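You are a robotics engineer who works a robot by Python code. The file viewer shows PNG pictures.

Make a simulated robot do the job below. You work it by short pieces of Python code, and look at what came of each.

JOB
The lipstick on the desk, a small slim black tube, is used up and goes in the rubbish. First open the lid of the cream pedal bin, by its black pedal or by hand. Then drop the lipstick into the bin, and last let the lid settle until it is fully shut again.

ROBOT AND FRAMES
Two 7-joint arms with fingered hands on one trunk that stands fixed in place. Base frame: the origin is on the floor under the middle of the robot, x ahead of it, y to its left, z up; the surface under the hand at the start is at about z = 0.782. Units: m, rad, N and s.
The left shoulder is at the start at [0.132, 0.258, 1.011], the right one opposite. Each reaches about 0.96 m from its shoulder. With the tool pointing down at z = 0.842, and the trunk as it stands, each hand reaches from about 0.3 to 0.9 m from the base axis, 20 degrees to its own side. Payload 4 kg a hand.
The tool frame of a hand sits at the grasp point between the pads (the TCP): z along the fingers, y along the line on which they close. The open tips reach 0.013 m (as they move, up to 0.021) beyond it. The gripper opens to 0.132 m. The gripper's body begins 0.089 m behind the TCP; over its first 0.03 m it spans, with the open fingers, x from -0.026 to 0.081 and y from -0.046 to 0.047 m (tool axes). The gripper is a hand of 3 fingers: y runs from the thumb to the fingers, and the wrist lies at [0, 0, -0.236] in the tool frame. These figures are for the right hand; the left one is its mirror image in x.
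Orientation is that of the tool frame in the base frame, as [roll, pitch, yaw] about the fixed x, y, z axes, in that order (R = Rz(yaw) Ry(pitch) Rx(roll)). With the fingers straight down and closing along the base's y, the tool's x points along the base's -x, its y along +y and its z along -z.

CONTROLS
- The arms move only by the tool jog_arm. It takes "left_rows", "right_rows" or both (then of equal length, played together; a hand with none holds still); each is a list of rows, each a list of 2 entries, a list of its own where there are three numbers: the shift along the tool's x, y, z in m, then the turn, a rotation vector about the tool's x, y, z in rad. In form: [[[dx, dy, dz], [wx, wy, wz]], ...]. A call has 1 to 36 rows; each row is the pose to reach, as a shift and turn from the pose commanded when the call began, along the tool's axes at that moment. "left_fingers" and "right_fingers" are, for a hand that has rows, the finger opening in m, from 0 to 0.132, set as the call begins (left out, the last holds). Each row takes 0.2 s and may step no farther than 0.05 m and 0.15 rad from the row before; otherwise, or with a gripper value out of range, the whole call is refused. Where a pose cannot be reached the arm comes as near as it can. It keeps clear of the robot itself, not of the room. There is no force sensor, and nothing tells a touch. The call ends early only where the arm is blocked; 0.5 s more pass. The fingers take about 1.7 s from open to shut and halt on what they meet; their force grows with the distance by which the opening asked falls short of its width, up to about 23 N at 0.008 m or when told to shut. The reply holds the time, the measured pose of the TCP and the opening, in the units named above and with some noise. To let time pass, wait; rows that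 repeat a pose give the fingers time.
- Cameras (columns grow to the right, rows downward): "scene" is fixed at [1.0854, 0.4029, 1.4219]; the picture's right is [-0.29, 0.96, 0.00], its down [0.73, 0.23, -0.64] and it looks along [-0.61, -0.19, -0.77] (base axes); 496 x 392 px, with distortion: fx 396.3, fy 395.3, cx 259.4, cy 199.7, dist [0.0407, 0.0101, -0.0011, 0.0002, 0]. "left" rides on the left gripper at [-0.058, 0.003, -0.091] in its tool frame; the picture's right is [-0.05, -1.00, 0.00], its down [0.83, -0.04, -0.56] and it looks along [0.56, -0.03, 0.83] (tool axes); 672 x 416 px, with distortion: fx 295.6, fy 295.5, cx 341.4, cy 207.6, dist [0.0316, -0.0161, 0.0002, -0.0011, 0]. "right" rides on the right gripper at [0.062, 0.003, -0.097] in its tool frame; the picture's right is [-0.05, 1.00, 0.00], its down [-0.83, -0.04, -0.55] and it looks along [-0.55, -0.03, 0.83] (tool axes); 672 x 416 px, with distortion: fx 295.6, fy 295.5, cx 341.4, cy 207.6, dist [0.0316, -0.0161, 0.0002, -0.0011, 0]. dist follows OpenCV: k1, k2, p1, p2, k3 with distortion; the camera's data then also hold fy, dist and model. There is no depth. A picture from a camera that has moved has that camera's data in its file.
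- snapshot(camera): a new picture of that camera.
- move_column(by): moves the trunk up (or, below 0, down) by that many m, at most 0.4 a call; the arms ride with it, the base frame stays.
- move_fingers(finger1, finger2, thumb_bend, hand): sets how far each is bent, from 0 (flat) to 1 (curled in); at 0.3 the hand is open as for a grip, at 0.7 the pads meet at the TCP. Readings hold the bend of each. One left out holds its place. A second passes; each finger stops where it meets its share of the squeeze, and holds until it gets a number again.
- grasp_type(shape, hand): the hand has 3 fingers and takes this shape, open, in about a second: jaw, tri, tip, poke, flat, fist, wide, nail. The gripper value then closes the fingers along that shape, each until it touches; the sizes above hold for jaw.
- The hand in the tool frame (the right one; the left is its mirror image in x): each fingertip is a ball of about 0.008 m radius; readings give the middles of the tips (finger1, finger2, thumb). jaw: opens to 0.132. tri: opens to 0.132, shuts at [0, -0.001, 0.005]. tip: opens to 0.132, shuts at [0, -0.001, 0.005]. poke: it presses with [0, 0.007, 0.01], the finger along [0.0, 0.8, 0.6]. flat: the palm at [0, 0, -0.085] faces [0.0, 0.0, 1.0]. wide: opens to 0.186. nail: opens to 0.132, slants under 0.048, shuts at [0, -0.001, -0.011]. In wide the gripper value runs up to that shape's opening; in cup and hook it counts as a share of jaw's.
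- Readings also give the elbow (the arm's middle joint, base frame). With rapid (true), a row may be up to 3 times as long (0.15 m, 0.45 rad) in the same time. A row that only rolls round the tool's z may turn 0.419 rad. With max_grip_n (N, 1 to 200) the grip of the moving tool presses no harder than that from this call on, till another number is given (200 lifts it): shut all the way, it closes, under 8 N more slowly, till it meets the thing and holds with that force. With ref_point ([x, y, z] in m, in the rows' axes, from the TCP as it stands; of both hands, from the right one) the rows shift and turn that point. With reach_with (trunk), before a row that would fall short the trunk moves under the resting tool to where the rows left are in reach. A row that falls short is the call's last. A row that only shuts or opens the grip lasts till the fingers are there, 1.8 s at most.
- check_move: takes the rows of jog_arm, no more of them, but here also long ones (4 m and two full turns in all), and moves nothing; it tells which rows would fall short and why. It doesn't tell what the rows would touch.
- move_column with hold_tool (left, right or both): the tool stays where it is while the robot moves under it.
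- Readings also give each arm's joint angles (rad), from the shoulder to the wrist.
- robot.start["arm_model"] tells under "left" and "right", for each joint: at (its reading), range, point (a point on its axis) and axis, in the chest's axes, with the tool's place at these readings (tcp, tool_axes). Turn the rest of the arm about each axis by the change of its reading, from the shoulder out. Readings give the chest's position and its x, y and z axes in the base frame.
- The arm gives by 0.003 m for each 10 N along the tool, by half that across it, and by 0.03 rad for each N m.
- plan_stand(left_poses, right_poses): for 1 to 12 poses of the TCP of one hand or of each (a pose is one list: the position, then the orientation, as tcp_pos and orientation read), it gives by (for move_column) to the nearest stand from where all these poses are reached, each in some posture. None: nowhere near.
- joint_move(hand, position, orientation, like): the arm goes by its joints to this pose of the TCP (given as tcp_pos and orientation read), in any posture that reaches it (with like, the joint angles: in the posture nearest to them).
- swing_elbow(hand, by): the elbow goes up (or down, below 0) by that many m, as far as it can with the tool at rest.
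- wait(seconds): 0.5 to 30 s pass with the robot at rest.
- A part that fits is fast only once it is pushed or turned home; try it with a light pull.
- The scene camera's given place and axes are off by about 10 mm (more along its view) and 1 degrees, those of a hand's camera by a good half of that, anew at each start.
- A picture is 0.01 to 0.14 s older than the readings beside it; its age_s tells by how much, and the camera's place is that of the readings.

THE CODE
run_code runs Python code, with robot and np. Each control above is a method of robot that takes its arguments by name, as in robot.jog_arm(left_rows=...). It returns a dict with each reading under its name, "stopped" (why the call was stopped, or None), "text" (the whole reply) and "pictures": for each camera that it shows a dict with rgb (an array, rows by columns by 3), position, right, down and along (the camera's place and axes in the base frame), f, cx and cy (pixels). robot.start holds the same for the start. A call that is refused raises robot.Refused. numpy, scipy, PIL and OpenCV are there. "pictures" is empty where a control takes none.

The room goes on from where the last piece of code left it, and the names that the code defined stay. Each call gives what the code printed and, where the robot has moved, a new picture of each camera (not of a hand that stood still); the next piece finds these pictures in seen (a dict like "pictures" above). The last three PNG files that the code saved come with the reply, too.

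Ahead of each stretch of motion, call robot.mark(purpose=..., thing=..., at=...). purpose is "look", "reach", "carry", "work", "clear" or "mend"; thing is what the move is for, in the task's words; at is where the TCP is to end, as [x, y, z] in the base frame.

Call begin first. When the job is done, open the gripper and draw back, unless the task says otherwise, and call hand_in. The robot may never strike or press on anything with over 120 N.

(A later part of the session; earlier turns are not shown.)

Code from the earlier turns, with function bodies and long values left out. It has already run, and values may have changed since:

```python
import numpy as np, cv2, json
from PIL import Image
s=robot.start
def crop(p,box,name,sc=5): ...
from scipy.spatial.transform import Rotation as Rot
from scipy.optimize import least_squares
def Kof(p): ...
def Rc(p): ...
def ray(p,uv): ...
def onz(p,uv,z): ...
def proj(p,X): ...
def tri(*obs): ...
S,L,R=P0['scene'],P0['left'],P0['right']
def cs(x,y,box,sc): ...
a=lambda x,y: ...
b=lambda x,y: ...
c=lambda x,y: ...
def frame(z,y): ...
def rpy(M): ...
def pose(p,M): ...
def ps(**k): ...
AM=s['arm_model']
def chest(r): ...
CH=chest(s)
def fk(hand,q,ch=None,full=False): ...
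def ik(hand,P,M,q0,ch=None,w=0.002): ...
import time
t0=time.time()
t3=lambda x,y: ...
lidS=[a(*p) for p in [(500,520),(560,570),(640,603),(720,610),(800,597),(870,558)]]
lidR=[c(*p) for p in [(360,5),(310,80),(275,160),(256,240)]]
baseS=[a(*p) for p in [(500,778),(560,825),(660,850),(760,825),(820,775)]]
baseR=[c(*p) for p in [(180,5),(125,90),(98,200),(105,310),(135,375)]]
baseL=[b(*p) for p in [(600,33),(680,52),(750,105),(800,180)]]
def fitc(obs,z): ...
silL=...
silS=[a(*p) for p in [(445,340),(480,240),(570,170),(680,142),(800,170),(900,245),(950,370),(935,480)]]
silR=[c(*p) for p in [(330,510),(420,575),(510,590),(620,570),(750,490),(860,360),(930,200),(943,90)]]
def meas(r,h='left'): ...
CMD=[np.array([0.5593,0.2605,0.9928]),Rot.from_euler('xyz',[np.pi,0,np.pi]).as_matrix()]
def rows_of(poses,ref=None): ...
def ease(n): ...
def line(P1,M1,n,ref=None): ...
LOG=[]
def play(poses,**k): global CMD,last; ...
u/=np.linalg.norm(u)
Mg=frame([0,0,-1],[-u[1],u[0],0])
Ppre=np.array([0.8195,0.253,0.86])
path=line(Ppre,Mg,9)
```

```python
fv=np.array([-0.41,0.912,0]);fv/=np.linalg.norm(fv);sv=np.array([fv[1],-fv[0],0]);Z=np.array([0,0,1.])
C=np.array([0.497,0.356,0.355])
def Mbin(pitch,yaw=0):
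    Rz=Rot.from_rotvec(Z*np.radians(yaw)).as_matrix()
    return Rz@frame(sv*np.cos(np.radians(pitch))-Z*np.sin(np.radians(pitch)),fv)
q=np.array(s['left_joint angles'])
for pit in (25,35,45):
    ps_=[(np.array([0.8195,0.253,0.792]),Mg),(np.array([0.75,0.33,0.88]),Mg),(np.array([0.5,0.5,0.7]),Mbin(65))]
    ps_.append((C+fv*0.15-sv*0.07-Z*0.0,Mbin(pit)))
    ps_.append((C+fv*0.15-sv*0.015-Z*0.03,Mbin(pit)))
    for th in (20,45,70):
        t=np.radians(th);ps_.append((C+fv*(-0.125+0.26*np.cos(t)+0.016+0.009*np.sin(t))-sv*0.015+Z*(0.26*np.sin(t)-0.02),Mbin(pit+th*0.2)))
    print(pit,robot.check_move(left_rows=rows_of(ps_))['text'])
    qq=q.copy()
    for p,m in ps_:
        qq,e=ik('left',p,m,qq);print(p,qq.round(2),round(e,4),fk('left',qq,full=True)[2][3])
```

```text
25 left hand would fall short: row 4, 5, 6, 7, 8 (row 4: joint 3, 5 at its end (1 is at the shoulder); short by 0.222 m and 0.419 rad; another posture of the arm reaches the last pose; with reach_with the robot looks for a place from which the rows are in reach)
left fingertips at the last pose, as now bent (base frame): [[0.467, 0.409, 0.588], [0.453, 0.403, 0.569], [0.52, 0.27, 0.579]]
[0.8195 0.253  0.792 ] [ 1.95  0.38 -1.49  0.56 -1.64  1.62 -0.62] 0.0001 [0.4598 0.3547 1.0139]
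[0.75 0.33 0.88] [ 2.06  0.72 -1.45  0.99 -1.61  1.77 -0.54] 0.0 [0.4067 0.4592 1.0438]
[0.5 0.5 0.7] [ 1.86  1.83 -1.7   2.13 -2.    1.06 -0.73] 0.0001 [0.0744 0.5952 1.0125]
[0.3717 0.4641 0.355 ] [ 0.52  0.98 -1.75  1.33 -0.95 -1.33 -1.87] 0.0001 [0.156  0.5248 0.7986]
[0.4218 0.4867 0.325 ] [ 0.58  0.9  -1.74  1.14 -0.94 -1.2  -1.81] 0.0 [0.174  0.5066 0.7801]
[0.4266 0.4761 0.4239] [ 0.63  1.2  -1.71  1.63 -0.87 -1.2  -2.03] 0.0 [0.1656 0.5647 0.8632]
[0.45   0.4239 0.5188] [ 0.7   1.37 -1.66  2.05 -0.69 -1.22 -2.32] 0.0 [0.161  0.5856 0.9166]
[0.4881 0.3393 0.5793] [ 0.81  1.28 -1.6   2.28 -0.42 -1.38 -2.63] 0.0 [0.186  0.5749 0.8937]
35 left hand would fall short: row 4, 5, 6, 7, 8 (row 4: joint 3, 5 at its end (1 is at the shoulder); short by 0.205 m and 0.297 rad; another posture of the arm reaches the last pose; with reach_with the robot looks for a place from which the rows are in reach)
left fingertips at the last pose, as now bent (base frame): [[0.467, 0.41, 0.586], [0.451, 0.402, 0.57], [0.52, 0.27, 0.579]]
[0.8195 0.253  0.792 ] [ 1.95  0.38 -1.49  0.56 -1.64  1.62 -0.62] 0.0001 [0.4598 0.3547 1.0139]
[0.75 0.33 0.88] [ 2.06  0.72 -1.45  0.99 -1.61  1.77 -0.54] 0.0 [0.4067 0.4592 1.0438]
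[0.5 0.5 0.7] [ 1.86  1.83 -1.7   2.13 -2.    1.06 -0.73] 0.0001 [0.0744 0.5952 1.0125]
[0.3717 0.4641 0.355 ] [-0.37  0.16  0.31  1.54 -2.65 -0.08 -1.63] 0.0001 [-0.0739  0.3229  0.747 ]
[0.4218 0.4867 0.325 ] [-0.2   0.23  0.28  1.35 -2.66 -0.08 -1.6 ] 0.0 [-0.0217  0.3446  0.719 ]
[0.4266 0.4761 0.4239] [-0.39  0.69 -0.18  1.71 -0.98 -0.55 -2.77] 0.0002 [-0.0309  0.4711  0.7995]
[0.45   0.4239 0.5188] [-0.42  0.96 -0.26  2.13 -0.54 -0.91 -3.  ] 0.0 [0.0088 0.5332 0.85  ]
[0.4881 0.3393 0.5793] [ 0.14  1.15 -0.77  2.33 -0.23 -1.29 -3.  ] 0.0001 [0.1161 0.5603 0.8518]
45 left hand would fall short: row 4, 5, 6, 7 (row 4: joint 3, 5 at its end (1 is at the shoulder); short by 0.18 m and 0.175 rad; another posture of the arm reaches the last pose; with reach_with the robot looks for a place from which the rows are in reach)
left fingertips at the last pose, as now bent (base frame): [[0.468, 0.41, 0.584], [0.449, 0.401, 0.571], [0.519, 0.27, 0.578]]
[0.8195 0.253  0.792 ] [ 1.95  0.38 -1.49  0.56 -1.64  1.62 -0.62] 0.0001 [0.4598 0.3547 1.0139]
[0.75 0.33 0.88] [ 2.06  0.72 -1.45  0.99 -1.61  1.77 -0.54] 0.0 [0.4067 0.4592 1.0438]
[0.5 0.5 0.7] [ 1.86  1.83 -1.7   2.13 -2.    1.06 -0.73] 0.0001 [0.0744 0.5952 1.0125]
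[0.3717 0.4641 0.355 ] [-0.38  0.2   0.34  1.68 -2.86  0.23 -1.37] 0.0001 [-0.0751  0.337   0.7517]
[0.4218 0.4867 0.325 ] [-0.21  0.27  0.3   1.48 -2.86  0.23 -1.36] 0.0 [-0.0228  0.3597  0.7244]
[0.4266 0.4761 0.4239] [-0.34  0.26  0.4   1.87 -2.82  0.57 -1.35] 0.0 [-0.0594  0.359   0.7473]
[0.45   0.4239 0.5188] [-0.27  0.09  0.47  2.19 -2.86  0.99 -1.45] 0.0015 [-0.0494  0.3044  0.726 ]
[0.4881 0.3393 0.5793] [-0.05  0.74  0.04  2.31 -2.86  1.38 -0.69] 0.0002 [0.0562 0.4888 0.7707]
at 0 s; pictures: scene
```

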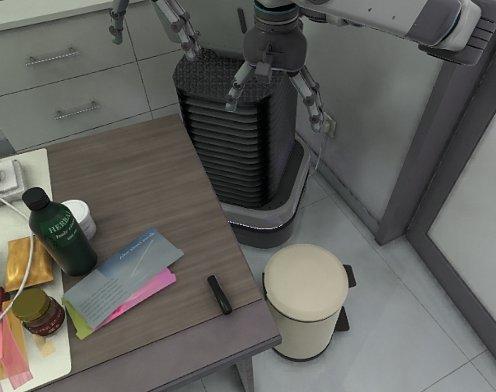

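```python
def walld(p):
    d=np.array(p[:2])-np.array([0.055,0.60]); al=d@np.array([0.755,0.655]); n=d@np.array([0.655,-0.755])
    return n if al<0 else min(np.hypot(al,max(n,0)),n+0.13)
def ik_e(P,M,q0,E,w=0.02,ch=None):
    rg=np.array(AM['left']['range']);q0=np.clip(q0,rg[:,0]+1e-3,rg[:,1]-1e-3)
    def f(q):
        p,m,pts=fk('left',q,ch,True);return np.r_[p-P,0.2*Rot.from_matrix(m@M.T).as_rotvec(),w*(pts[3]-E)]
    r=least_squares(f,q0,bounds=(rg[:,0],rg[:,1]));return r.x,np.linalg.norm(r.fun[:6])
def arcP(th):
    t=np.radians(th);return C+fv*(-0.125+0.26*np.cos(t)+0.016+0.009*np.sin(t))-sv*0.015+Z*(0.26*np.sin(t)-0.025)
for pit in (30,40,50):
  for E in ([0.45,0.45,0.8],[0.35,0.6,0.8],[0.2,0.6,0.8]):
    print('pitch',pit,'E',E)
    qq=np.array([0.9,0.8,-2,1.3,-1.2,-1.2,-1.5])
    for th in (0,35,70):
        qq,e=ik_e(arcP(th),Mbin(pit+th*0.25),qq,np.array(E));el=fk('left',qq,full=True)[2][3]
        print('  ',th,qq.round(2),round(e,4),el.round(3),round(walld(el),3))
```

```text
pitch 30 E [0.45, 0.45, 0.8]
   0 [ 1.1   0.82 -2.57  1.3  -0.53 -1.32 -1.62] 0.0 [0.274 0.496 0.811] 0.243
   35 [ 1.49  1.28 -2.57  1.96 -0.6  -1.19 -2.09] 0.0002 [0.222 0.58  0.938] 0.168
   70 [ 1.8   1.22 -2.57  2.34 -0.14 -1.3  -2.44] 0.0002 [0.26  0.572 0.966] 0.207
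pitch 30 E [0.35, 0.6, 0.8]
   0 [ 1.1   0.82 -2.57  1.3  -0.53 -1.32 -1.62] 0.0 [0.274 0.496 0.811] 0.243
   35 [ 1.49  1.28 -2.57  1.96 -0.6  -1.19 -2.09] 0.0001 [0.222 0.58  0.938] 0.168
   70 [ 1.52  1.29 -2.26  2.33 -0.17 -1.31 -2.54] 0.0001 [0.232 0.578 0.944] 0.178
pitch 30 E [0.2, 0.6, 0.8]
   0 [ 0.7   0.97 -1.89  1.25 -0.84 -1.16 -1.83] 0.0 [0.192 0.522 0.802] 0.158
   35 [ 0.65  1.37 -1.63  1.95 -0.68 -1.09 -2.27] 0.0001 [0.157 0.586 0.916] 0.103
   70 [ 0.37  1.24 -1.05  2.32 -0.25 -1.29 -2.85] 0.0001 [0.147 0.572 0.875] 0.096
pitch 40 E [0.45, 0.45, 0.8]
   0 [ 1.2   0.92 -2.57  1.41 -0.55 -1.12 -1.69] 0.0001 [0.276 0.519 0.843] 0.235
   35 [ 1.59  1.38 -2.57  2.03 -0.46 -0.98 -2.26] 0.0002 [0.199 0.589 0.958] 0.144
   70 [ 1.92  1.28 -2.57  2.37  0.1  -1.18 -2.59] 0.0002 [0.247 0.579 0.982] 0.193
pitch 40 E [0.35, 0.6, 0.8]
   0 [ 1.21  0.92 -2.57  1.41 -0.55 -1.12 -1.69] 0.0 [0.276 0.519 0.843] 0.235
   35 [ 1.59  1.38 -2.57  2.03 -0.46 -0.98 -2.26] 0.0002 [0.199 0.589 0.958] 0.144
   70 [ 1.3   1.36 -1.91  2.37  0.08 -1.22 -2.75] 0.0001 [0.207 0.585 0.941] 0.152
pitch 40 E [0.2, 0.6, 0.8]
   0 [ 0.73  1.06 -1.85  1.38 -0.78 -0.97 -1.93] 0.0 [0.19  0.541 0.829] 0.147
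   35 [ 0.26  1.42 -1.15  2.03 -0.47 -0.93 -2.48] 0.0001 [0.136 0.59  0.929] 0.081
   70 [ 0.34  1.25 -0.9   2.36  0.04 -1.28 -3.  ] 0.0001 [0.147 0.574 0.88 ] 0.096
pitch 50 E [0.45, 0.45, 0.8]
   0 [ 1.3   1.   -2.57  1.49 -0.53 -0.9  -1.78] 0.0001 [0.274 0.536 0.871] 0.228
   35 [ 1.7   1.45 -2.57  2.09 -0.21 -0.83 -2.49] 0.0002 [0.182 0.594 0.971] 0.127
   70 [ 2.05  1.3  -2.57  2.38  0.4  -1.08 -2.76] 0.0002 [0.243 0.581 0.995] 0.189
pitch 50 E [0.35, 0.6, 0.8]
   0 [ 1.3   1.   -2.57  1.49 -0.53 -0.9  -1.78] 0.0 [0.273 0.536 0.871] 0.228
   35 [ 1.7   1.45 -2.57  2.09 -0.21 -0.83 -2.49] 0.0002 [0.182 0.594 0.971] 0.127
   70 [ 0.9   1.36 -1.36  2.38  0.38 -1.22 -2.99] 0.0001 [0.188 0.585 0.927] 0.134
pitch 50 E [0.2, 0.6, 0.8]
   0 [ 0.73  1.14 -1.77  1.47 -0.66 -0.78 -2.08] 0.0 [0.184 0.555 0.85 ] 0.137
   35 [-0.15  1.39 -0.62  2.1  -0.16 -0.84 -2.8 ] 0.0001 [0.114 0.59  0.93 ] 0.06
   70 [ 0.84  1.36 -1.29  2.38  0.38 -1.23 -3.  ] 0.0001 [0.185 0.584 0.923] 0.131
at 0 s; pictures: none, as the robot has not moved
```

```python
sh=np.array([0.1324,0.2591,1.0111])
for d in ([0.3,0.3,-0.9],[0.6,0.3,-0.7],[0.95,0.2,-0.1],[0,0.5,-0.85]):
    d=np.array(d)/np.linalg.norm(d);out=[]
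    for Ld in (0.92,0.94,0.95,0.96,0.98,1.0,1.02,1.04,1.07):
        out.append((Ld,ps(left_poses=[pose(sh+d*Ld,frame(d,[0,1,0]))])[4:]))
    print(d,out)
def Mfar(p,al=0):
    p=np.radians(p);al=np.radians(al);h=sv*np.cos(al)+fv*np.sin(al)
    return frame(-h*np.cos(p)-Z*np.sin(p),fv*np.cos(al)-sv*np.sin(al))
for al in (0,20,45):
    print(al,[(p,ps(left_poses=[pose(C+fv*0.148+sv*0.02-Z*0.03,Mfar(p,al))])[4:]) for p in (35,40,45,50,55,60,65)])
```

```text
[ 0.3015  0.3015 -0.9045] [(0.92, '0.0'), (0.94, 'None'), (0.95, 'None'), (0.96, 'None'), (0.98, 'None'), (1.0, 'None'), (1.02, 'None'), (1.04, 'None'), (1.07, 'None')]
[ 0.6189  0.3094 -0.722 ] [(0.92, '0.0'), (0.94, 'None'), (0.95, 'None'), (0.96, 'None'), (0.98, 'None'), (1.0, 'None'), (1.02, 'None'), (1.04, 'None'), (1.07, 'None')]
[ 0.9734  0.2049 -0.1025] [(0.92, '0.0'), (0.94, 'None'), (0.95, 'None'), (0.96, 'None'), (0.98, 'None'), (1.0, 'None'), (1.02, 'None'), (1.04, 'None'), (1.07, 'None')]
[ 0.      0.507  -0.8619] [(0.92, '0.0'), (0.94, 'None'), (0.95, 'None'), (0.96, 'None'), (0.98, 'None'), (1.0, 'None'), (1.02, 'None'), (1.04, 'None'), (1.07, 'None')]
0 [(35, 'None'), (40, 'None'), (45, 'None'), (50, 'None'), (55, 'None'), (60, 'None'), (65, '0.0')]
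20 [(35, 'None'), (40, 'None'), (45, 'None'), (50, 'None'), (55, 'None'), (60, 'None'), (65, '0.0')]
45 [(35, 'None'), (40, 'None'), (45, 'None'), (50, 'None'), (55, 'None'), (60, 'None'), (65, '0.0')]
at 0 s; pictures: scene
```

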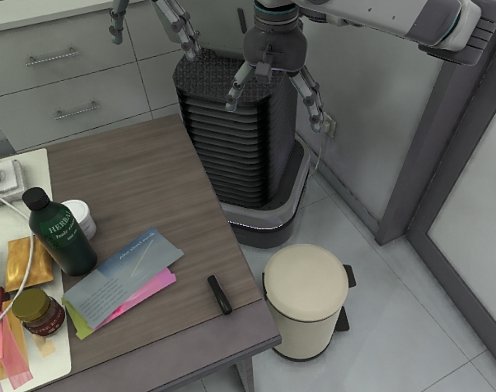

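```python
def chk(ps_): return robot.check_move(left_rows=rows_of(ps_))['text'].split('\n')[0]
base=[(np.array([0.8195,0.253,0.792]),Mg),(np.array([0.75,0.35,0.86]),Mg)]
for p in (35,45,55,60,65):
    print(p,chk(base+[(np.array([0.55,0.54,0.55]),Mfar(70)),(C+fv*0.148+sv*0.02-Z*0.03,Mfar(p))]))
d=np.array([0.3,0.3,-0.9]);d/=np.linalg.norm(d)
for Ld in (0.93,0.95,0.97,1.0):
    print(Ld,chk([(sh+d*Ld,frame(d,[0,1,0]))]))
print(ps(left_poses=[pose([0.3,0.3,2.05],frame([0,0,1],[0,1,0]))]),ps(left_poses=[pose([0.3,0.3,2.2],frame([0,0,1],[0,1,0]))]))
```

```text
35 left hand would fall short: row 4 (row 4: joint 4 at its end (1 is at the shoulder); short by 0.112 m and 0.279 rad; no clear posture reaches the last pose from here; with reach_with the robot looks for a place from which the rows are in reach)
45 left hand would fall short: row 4 (row 4: joint 4 at its end (1 is at the shoulder); short by 0.073 m and 0.122 rad; the last pose is in reach with the trunk moved by -0.05 m; with reach_with the robot looks for a place from which the rows are in reach)
55 left hand would fall short: row 4 (row 4: joint 4 at its end (1 is at the shoulder); short by 0.013 m and 0.017 rad; another posture of the arm reaches the last pose; with reach_with the robot looks for a place from which the rows are in reach)
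60 every row is in reach
65 every row is in reach
0.93 every row is in reach
0.95 every row is in reach
0.97 left hand would fall short: row 1 (row 1: the arm is stretched; short by 0.021 m and 0.017 rad; the last pose is in reach with the trunk moved by -0.05 m; with reach_with the robot looks for a place from which the rows are in reach)
1.0 left hand would fall short: row 1 (row 1: the arm is stretched; short by 0.059 m and 0.017 rad; the last pose is in reach with the trunk moved by -0.05 m; with reach_with the robot looks for a place from which the rows are in reach)
by: 0.3 by: 0.3
at 0 s; pictures: scene
```

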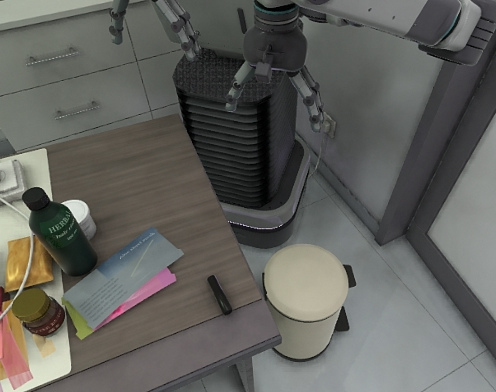

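```python
Ppre=np.array([0.798,0.2317,0.85])
robot.mark(purpose='reach',thing='lipstick',at=[0.798,0.232,0.792])
r=play(line(Ppre,Mg,9),left_fingers=0.05)
print(r['left_fingertips'],r['left_bend'],r['pictures'].keys())
```

```text
stopped None t 3.0 P [0.7975 0.2298 0.8533] err [-0.0005 -0.0019  0.0033] rot err [0.0026 0.0053 0.0026]
w 0.0494 elbow [0.4517, 0.3711, 1.0514] q [2.066, 0.438, -1.557, 0.747, -1.55, 1.691, -0.492] chest [0.1021, 0.0003, 1.0255]
[[-0.0116, 0.0331, 0.0052], [0.0122, 0.0337, 0.0052], [-0.0001, -0.0338, 0.003]] [0.55, 0.55, 0.55] dict_keys([])
at 3 s; pictures: scene, left
```

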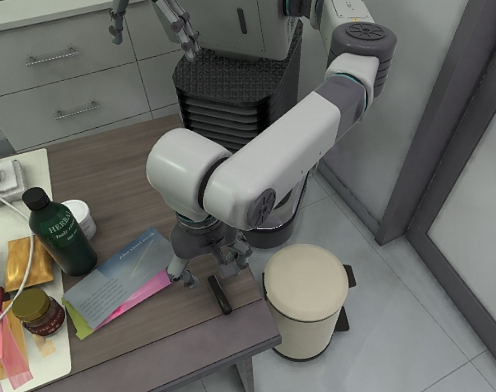

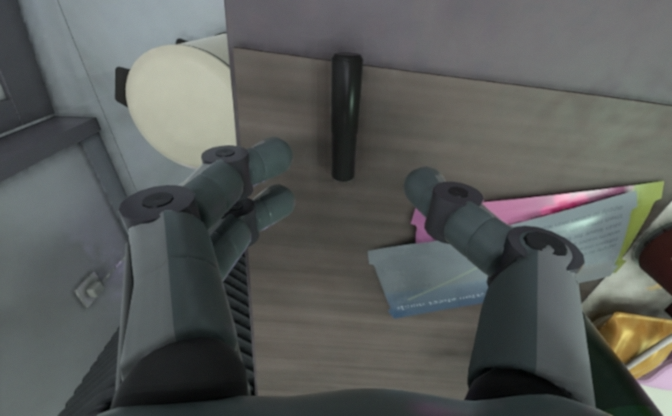

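```python
L1=seen['left'];S1=seen['scene'];r1=r
P,M=meas(r1)
def ontoolx(p,uv,x,P,M):
    o,d=ray(p,uv);o=M.T@(o-P);d=M.T@d;return o+d*(x-o[0])/d[0]
print('tips proj',proj(L1,np.array(r1['left_fingertips'])@M.T+P))
for n,uv,x in [('th tip',(424,187),0),('th dip',(456,193),-0.011),('th pip',(541,242),-0.012),('f1 tip',(274,156),-0.012),('f1 dip',(226,153),-0.022),('f1 pip',(159,201),-0.024)]:
    print(n,ontoolx(L1,uv,x,P,M))
P_,M_=meas(s)
print('tips proj0',proj(L,np.array(s['left_fingertips'])@M_.T+P_))
for n,uv,x in [('th tip',(516,190),0),('th dip',(540,196),-0.011),('th pip',(553,246),-0.012),('f1 tip',(174,151),-0.012),('f1 dip',(150,156),-0.022),('f1 pip',(129,206),-0.024)]:
    print(n,ontoolx(L,uv,x,P_,M_))
crop(L1,(190,20,490,260),'a.png',4)
crop(S1,(140,180,300,330),'b.png',6)
crop(L1,(100,20,250,180),'c.png',6)
```

```text
tips proj [[247.0185 166.9492]
 [253.3136 222.4152]
 [433.5762 206.2575]]
th tip [ 0.     -0.0337  0.0174]
th dip [-0.011  -0.0364 -0.0056]
th pip [-0.012  -0.0495 -0.0301]
f1 tip [-0.012   0.0256  0.0144]
f1 dip [-0.022   0.0345 -0.0072]
f1 pip [-0.024   0.0381 -0.0366]
tips proj0 [[120.4433 154.229 ]
 [141.1334 209.8026]
 [535.8996 203.8928]]
th tip [ 0.     -0.0716  0.0129]
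th dip [-0.011  -0.0634 -0.0103]
th pip [-0.012  -0.0517 -0.0358]
f1 tip [-0.012   0.0577  0.0084]
f1 dip [-0.022   0.0493 -0.0176]
f1 pip [-0.024   0.0389 -0.0435]
at 3 s; pictures: a.png, b.png, c.png
```

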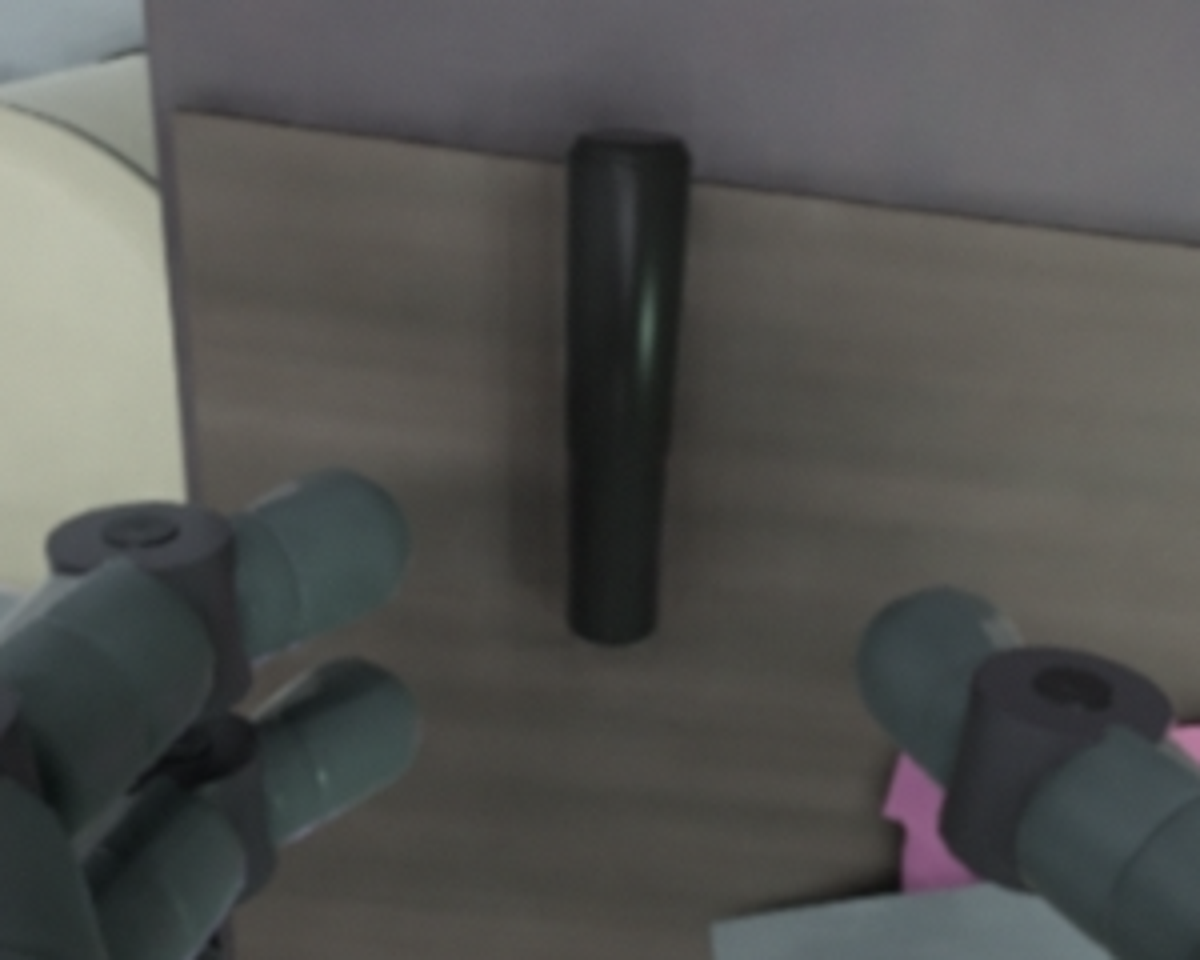

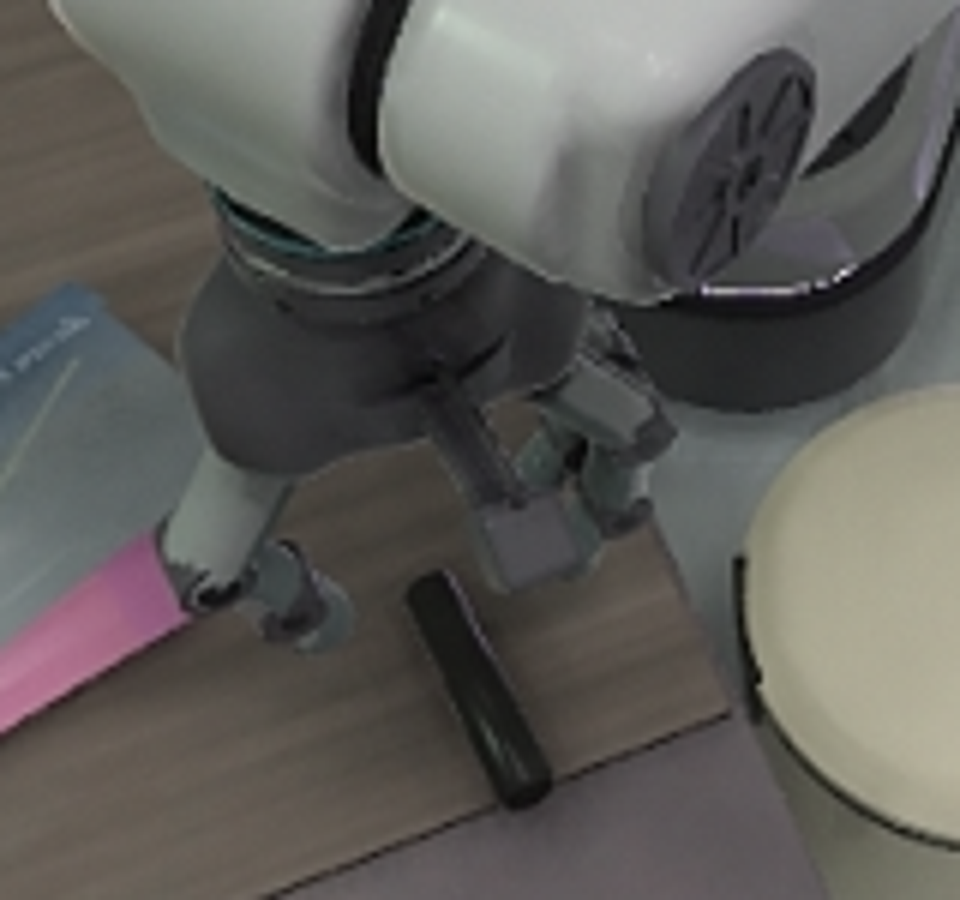

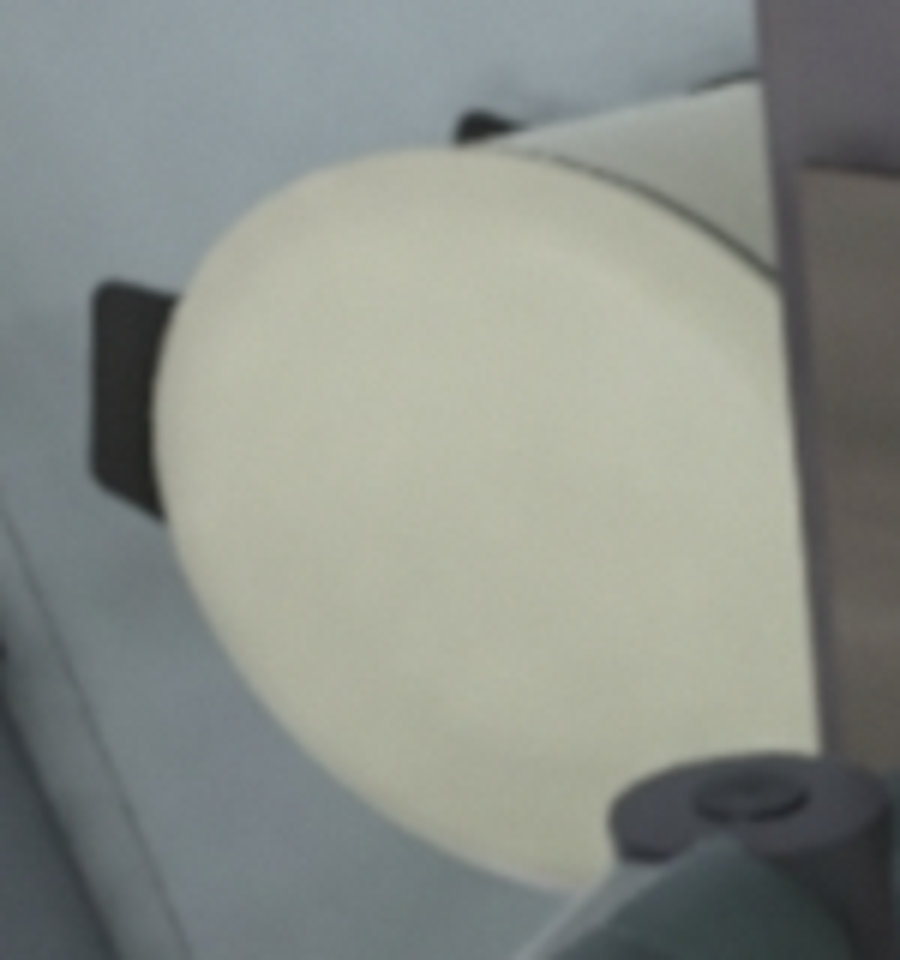

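```python
from PIL import ImageDraw
def gcrop(p,box,sc,step=10,gain=1.0,pts=None):
    arr=np.clip(255*(p['rgb']/255.)**(1/gain),0,255).astype(np.uint8)
    im=Image.fromarray(arr).crop(box);im=im.resize((im.width*sc,im.height*sc),Image.BICUBIC);d=ImageDraw.Draw(im)
    if pts is not None:
        for uv in pts:
            x=(uv[0]-box[0]+.5)*sc;y=(uv[1]-box[1]+.5)*sc;d.ellipse([x-2,y-2,x+2,y+2],fill=(255,0,0))
    return im
gcrop(S,(50,210,290,360),6,gain=1.3).save('a.png')
gcrop(L1,(350,150,672,340),5,gain=1.3).save('b.png')
gcrop(R,(320,140,580,350),5,gain=1.5).save('c.png')
```

```text
at 3 s; pictures: a.png, b.png, c.png
```

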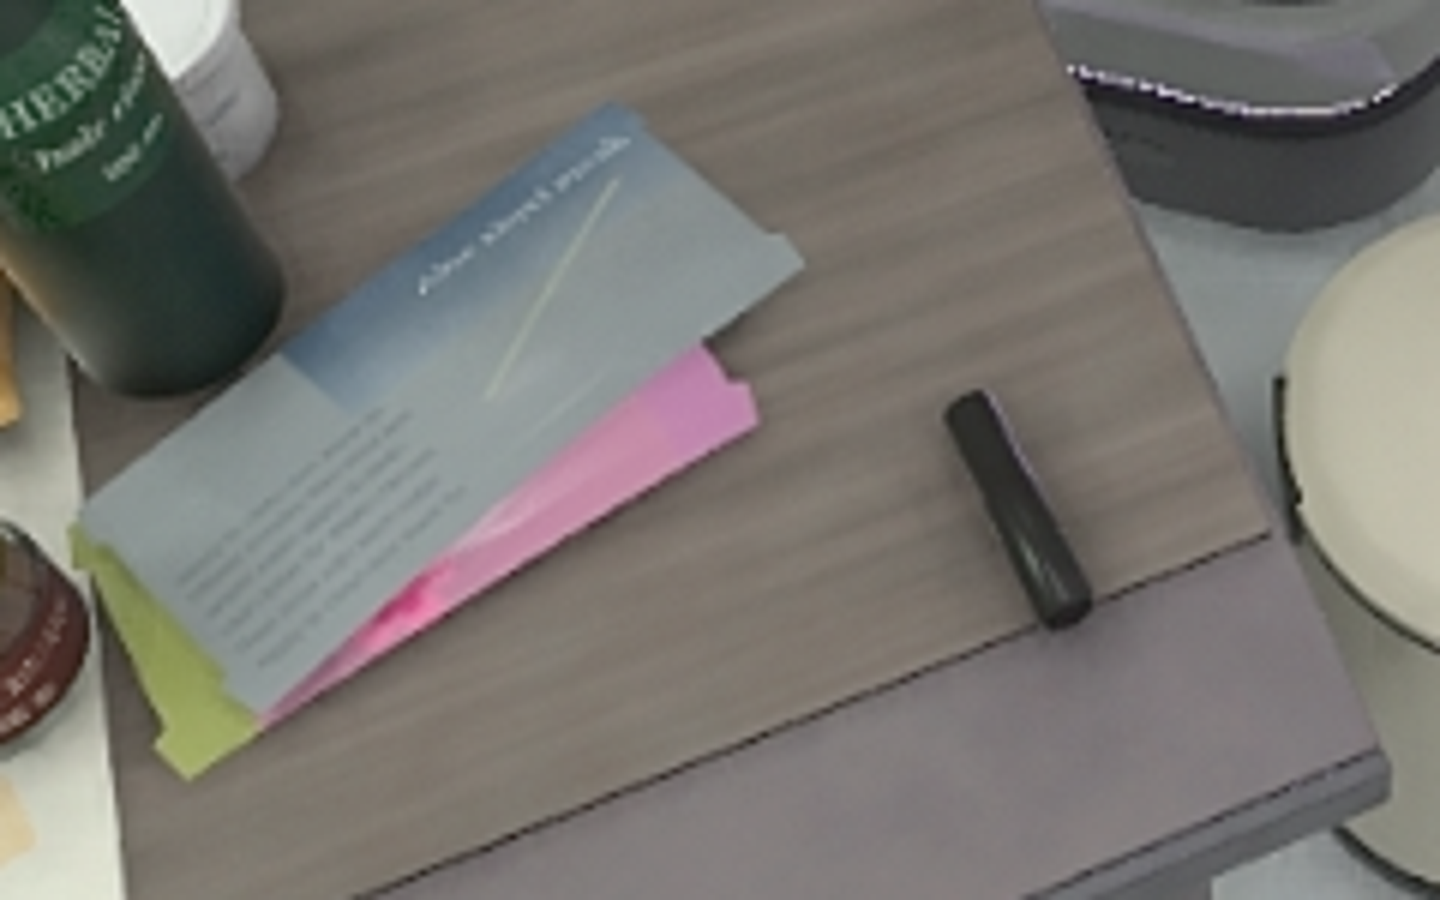

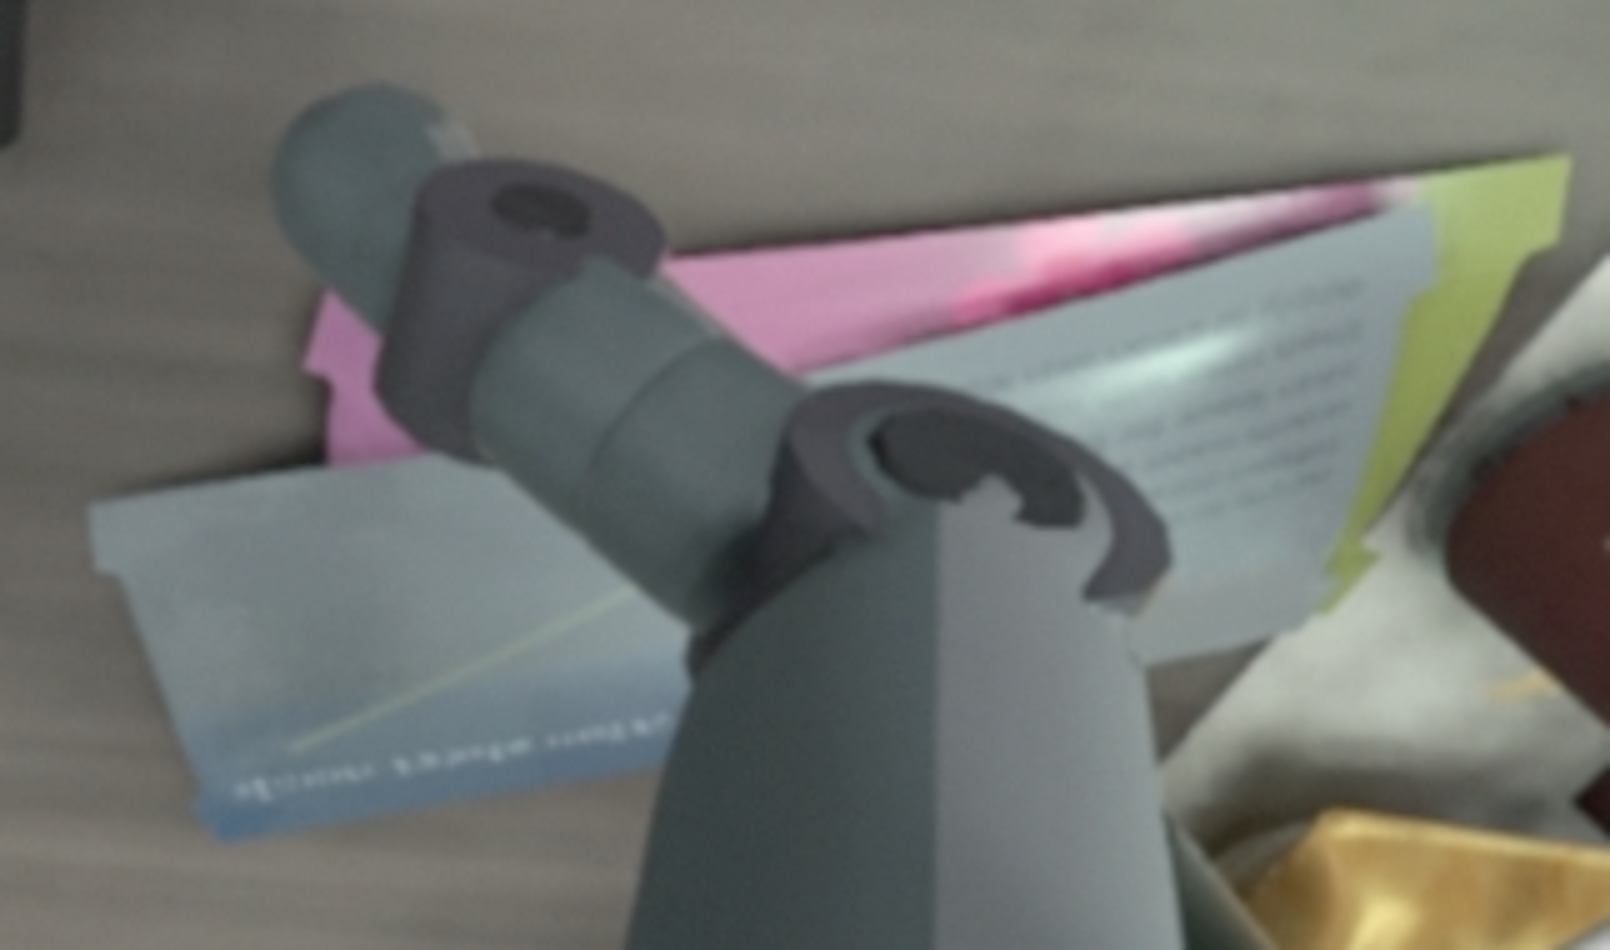

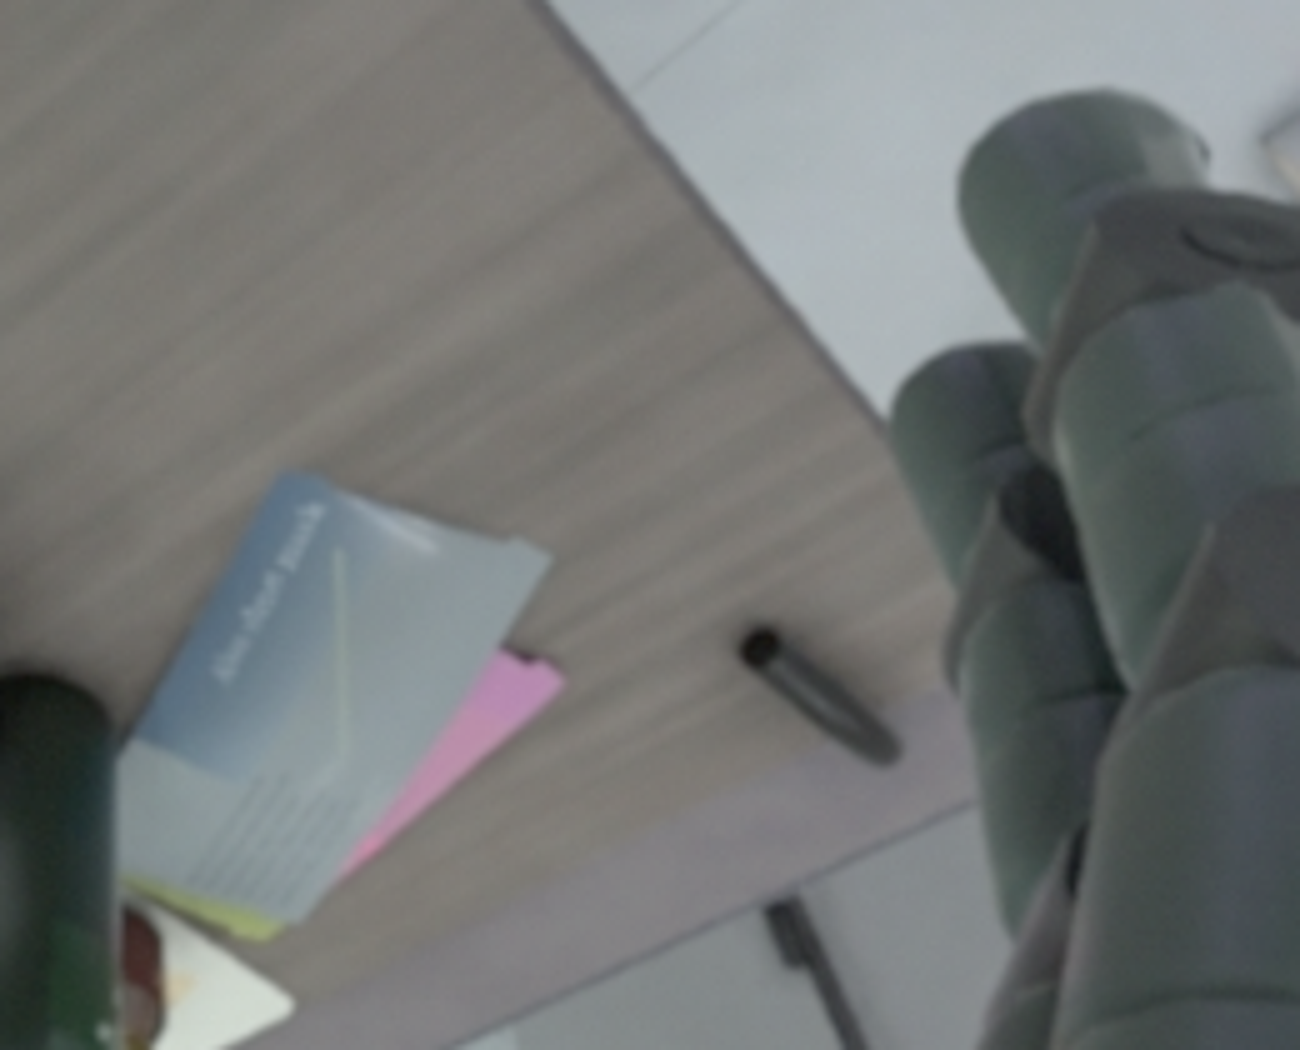

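```python
gcrop(L,(100,110,300,250),6,gain=1.5).save('d.png')
gcrop(L,(460,140,620,280),6,gain=1.5).save('e.png')
gcrop(S,(90,0,350,150),6,gain=1.5).save('f.png')
print(proj(S,np.array(s['left_fingertips'])@M_.T+P_))
Pr,Mr=meas(s,'right');print(proj(S,np.array(s['right_fingertips'])@Mr.T+Pr),proj(R,np.array(s['right_fingertips'])@Mr.T+Pr))
print(proj(S,np.array(r1['left_fingertips'])@M.T+P))
```

```text
[[310.7603 130.501 ]
 [313.741  121.9713]
 [228.8784 109.2692]]
[[195.638   53.9649]
 [190.2107  60.34  ]
 [118.3106  43.0984]] [[542.5196 160.0042]
 [522.9771 211.4378]
 [158.7243 207.652 ]]
[[231.1832 268.33  ]
 [225.6402 257.0916]
 [190.1571 278.8594]]
at 3 s; pictures: d.png, e.png, f.png
```

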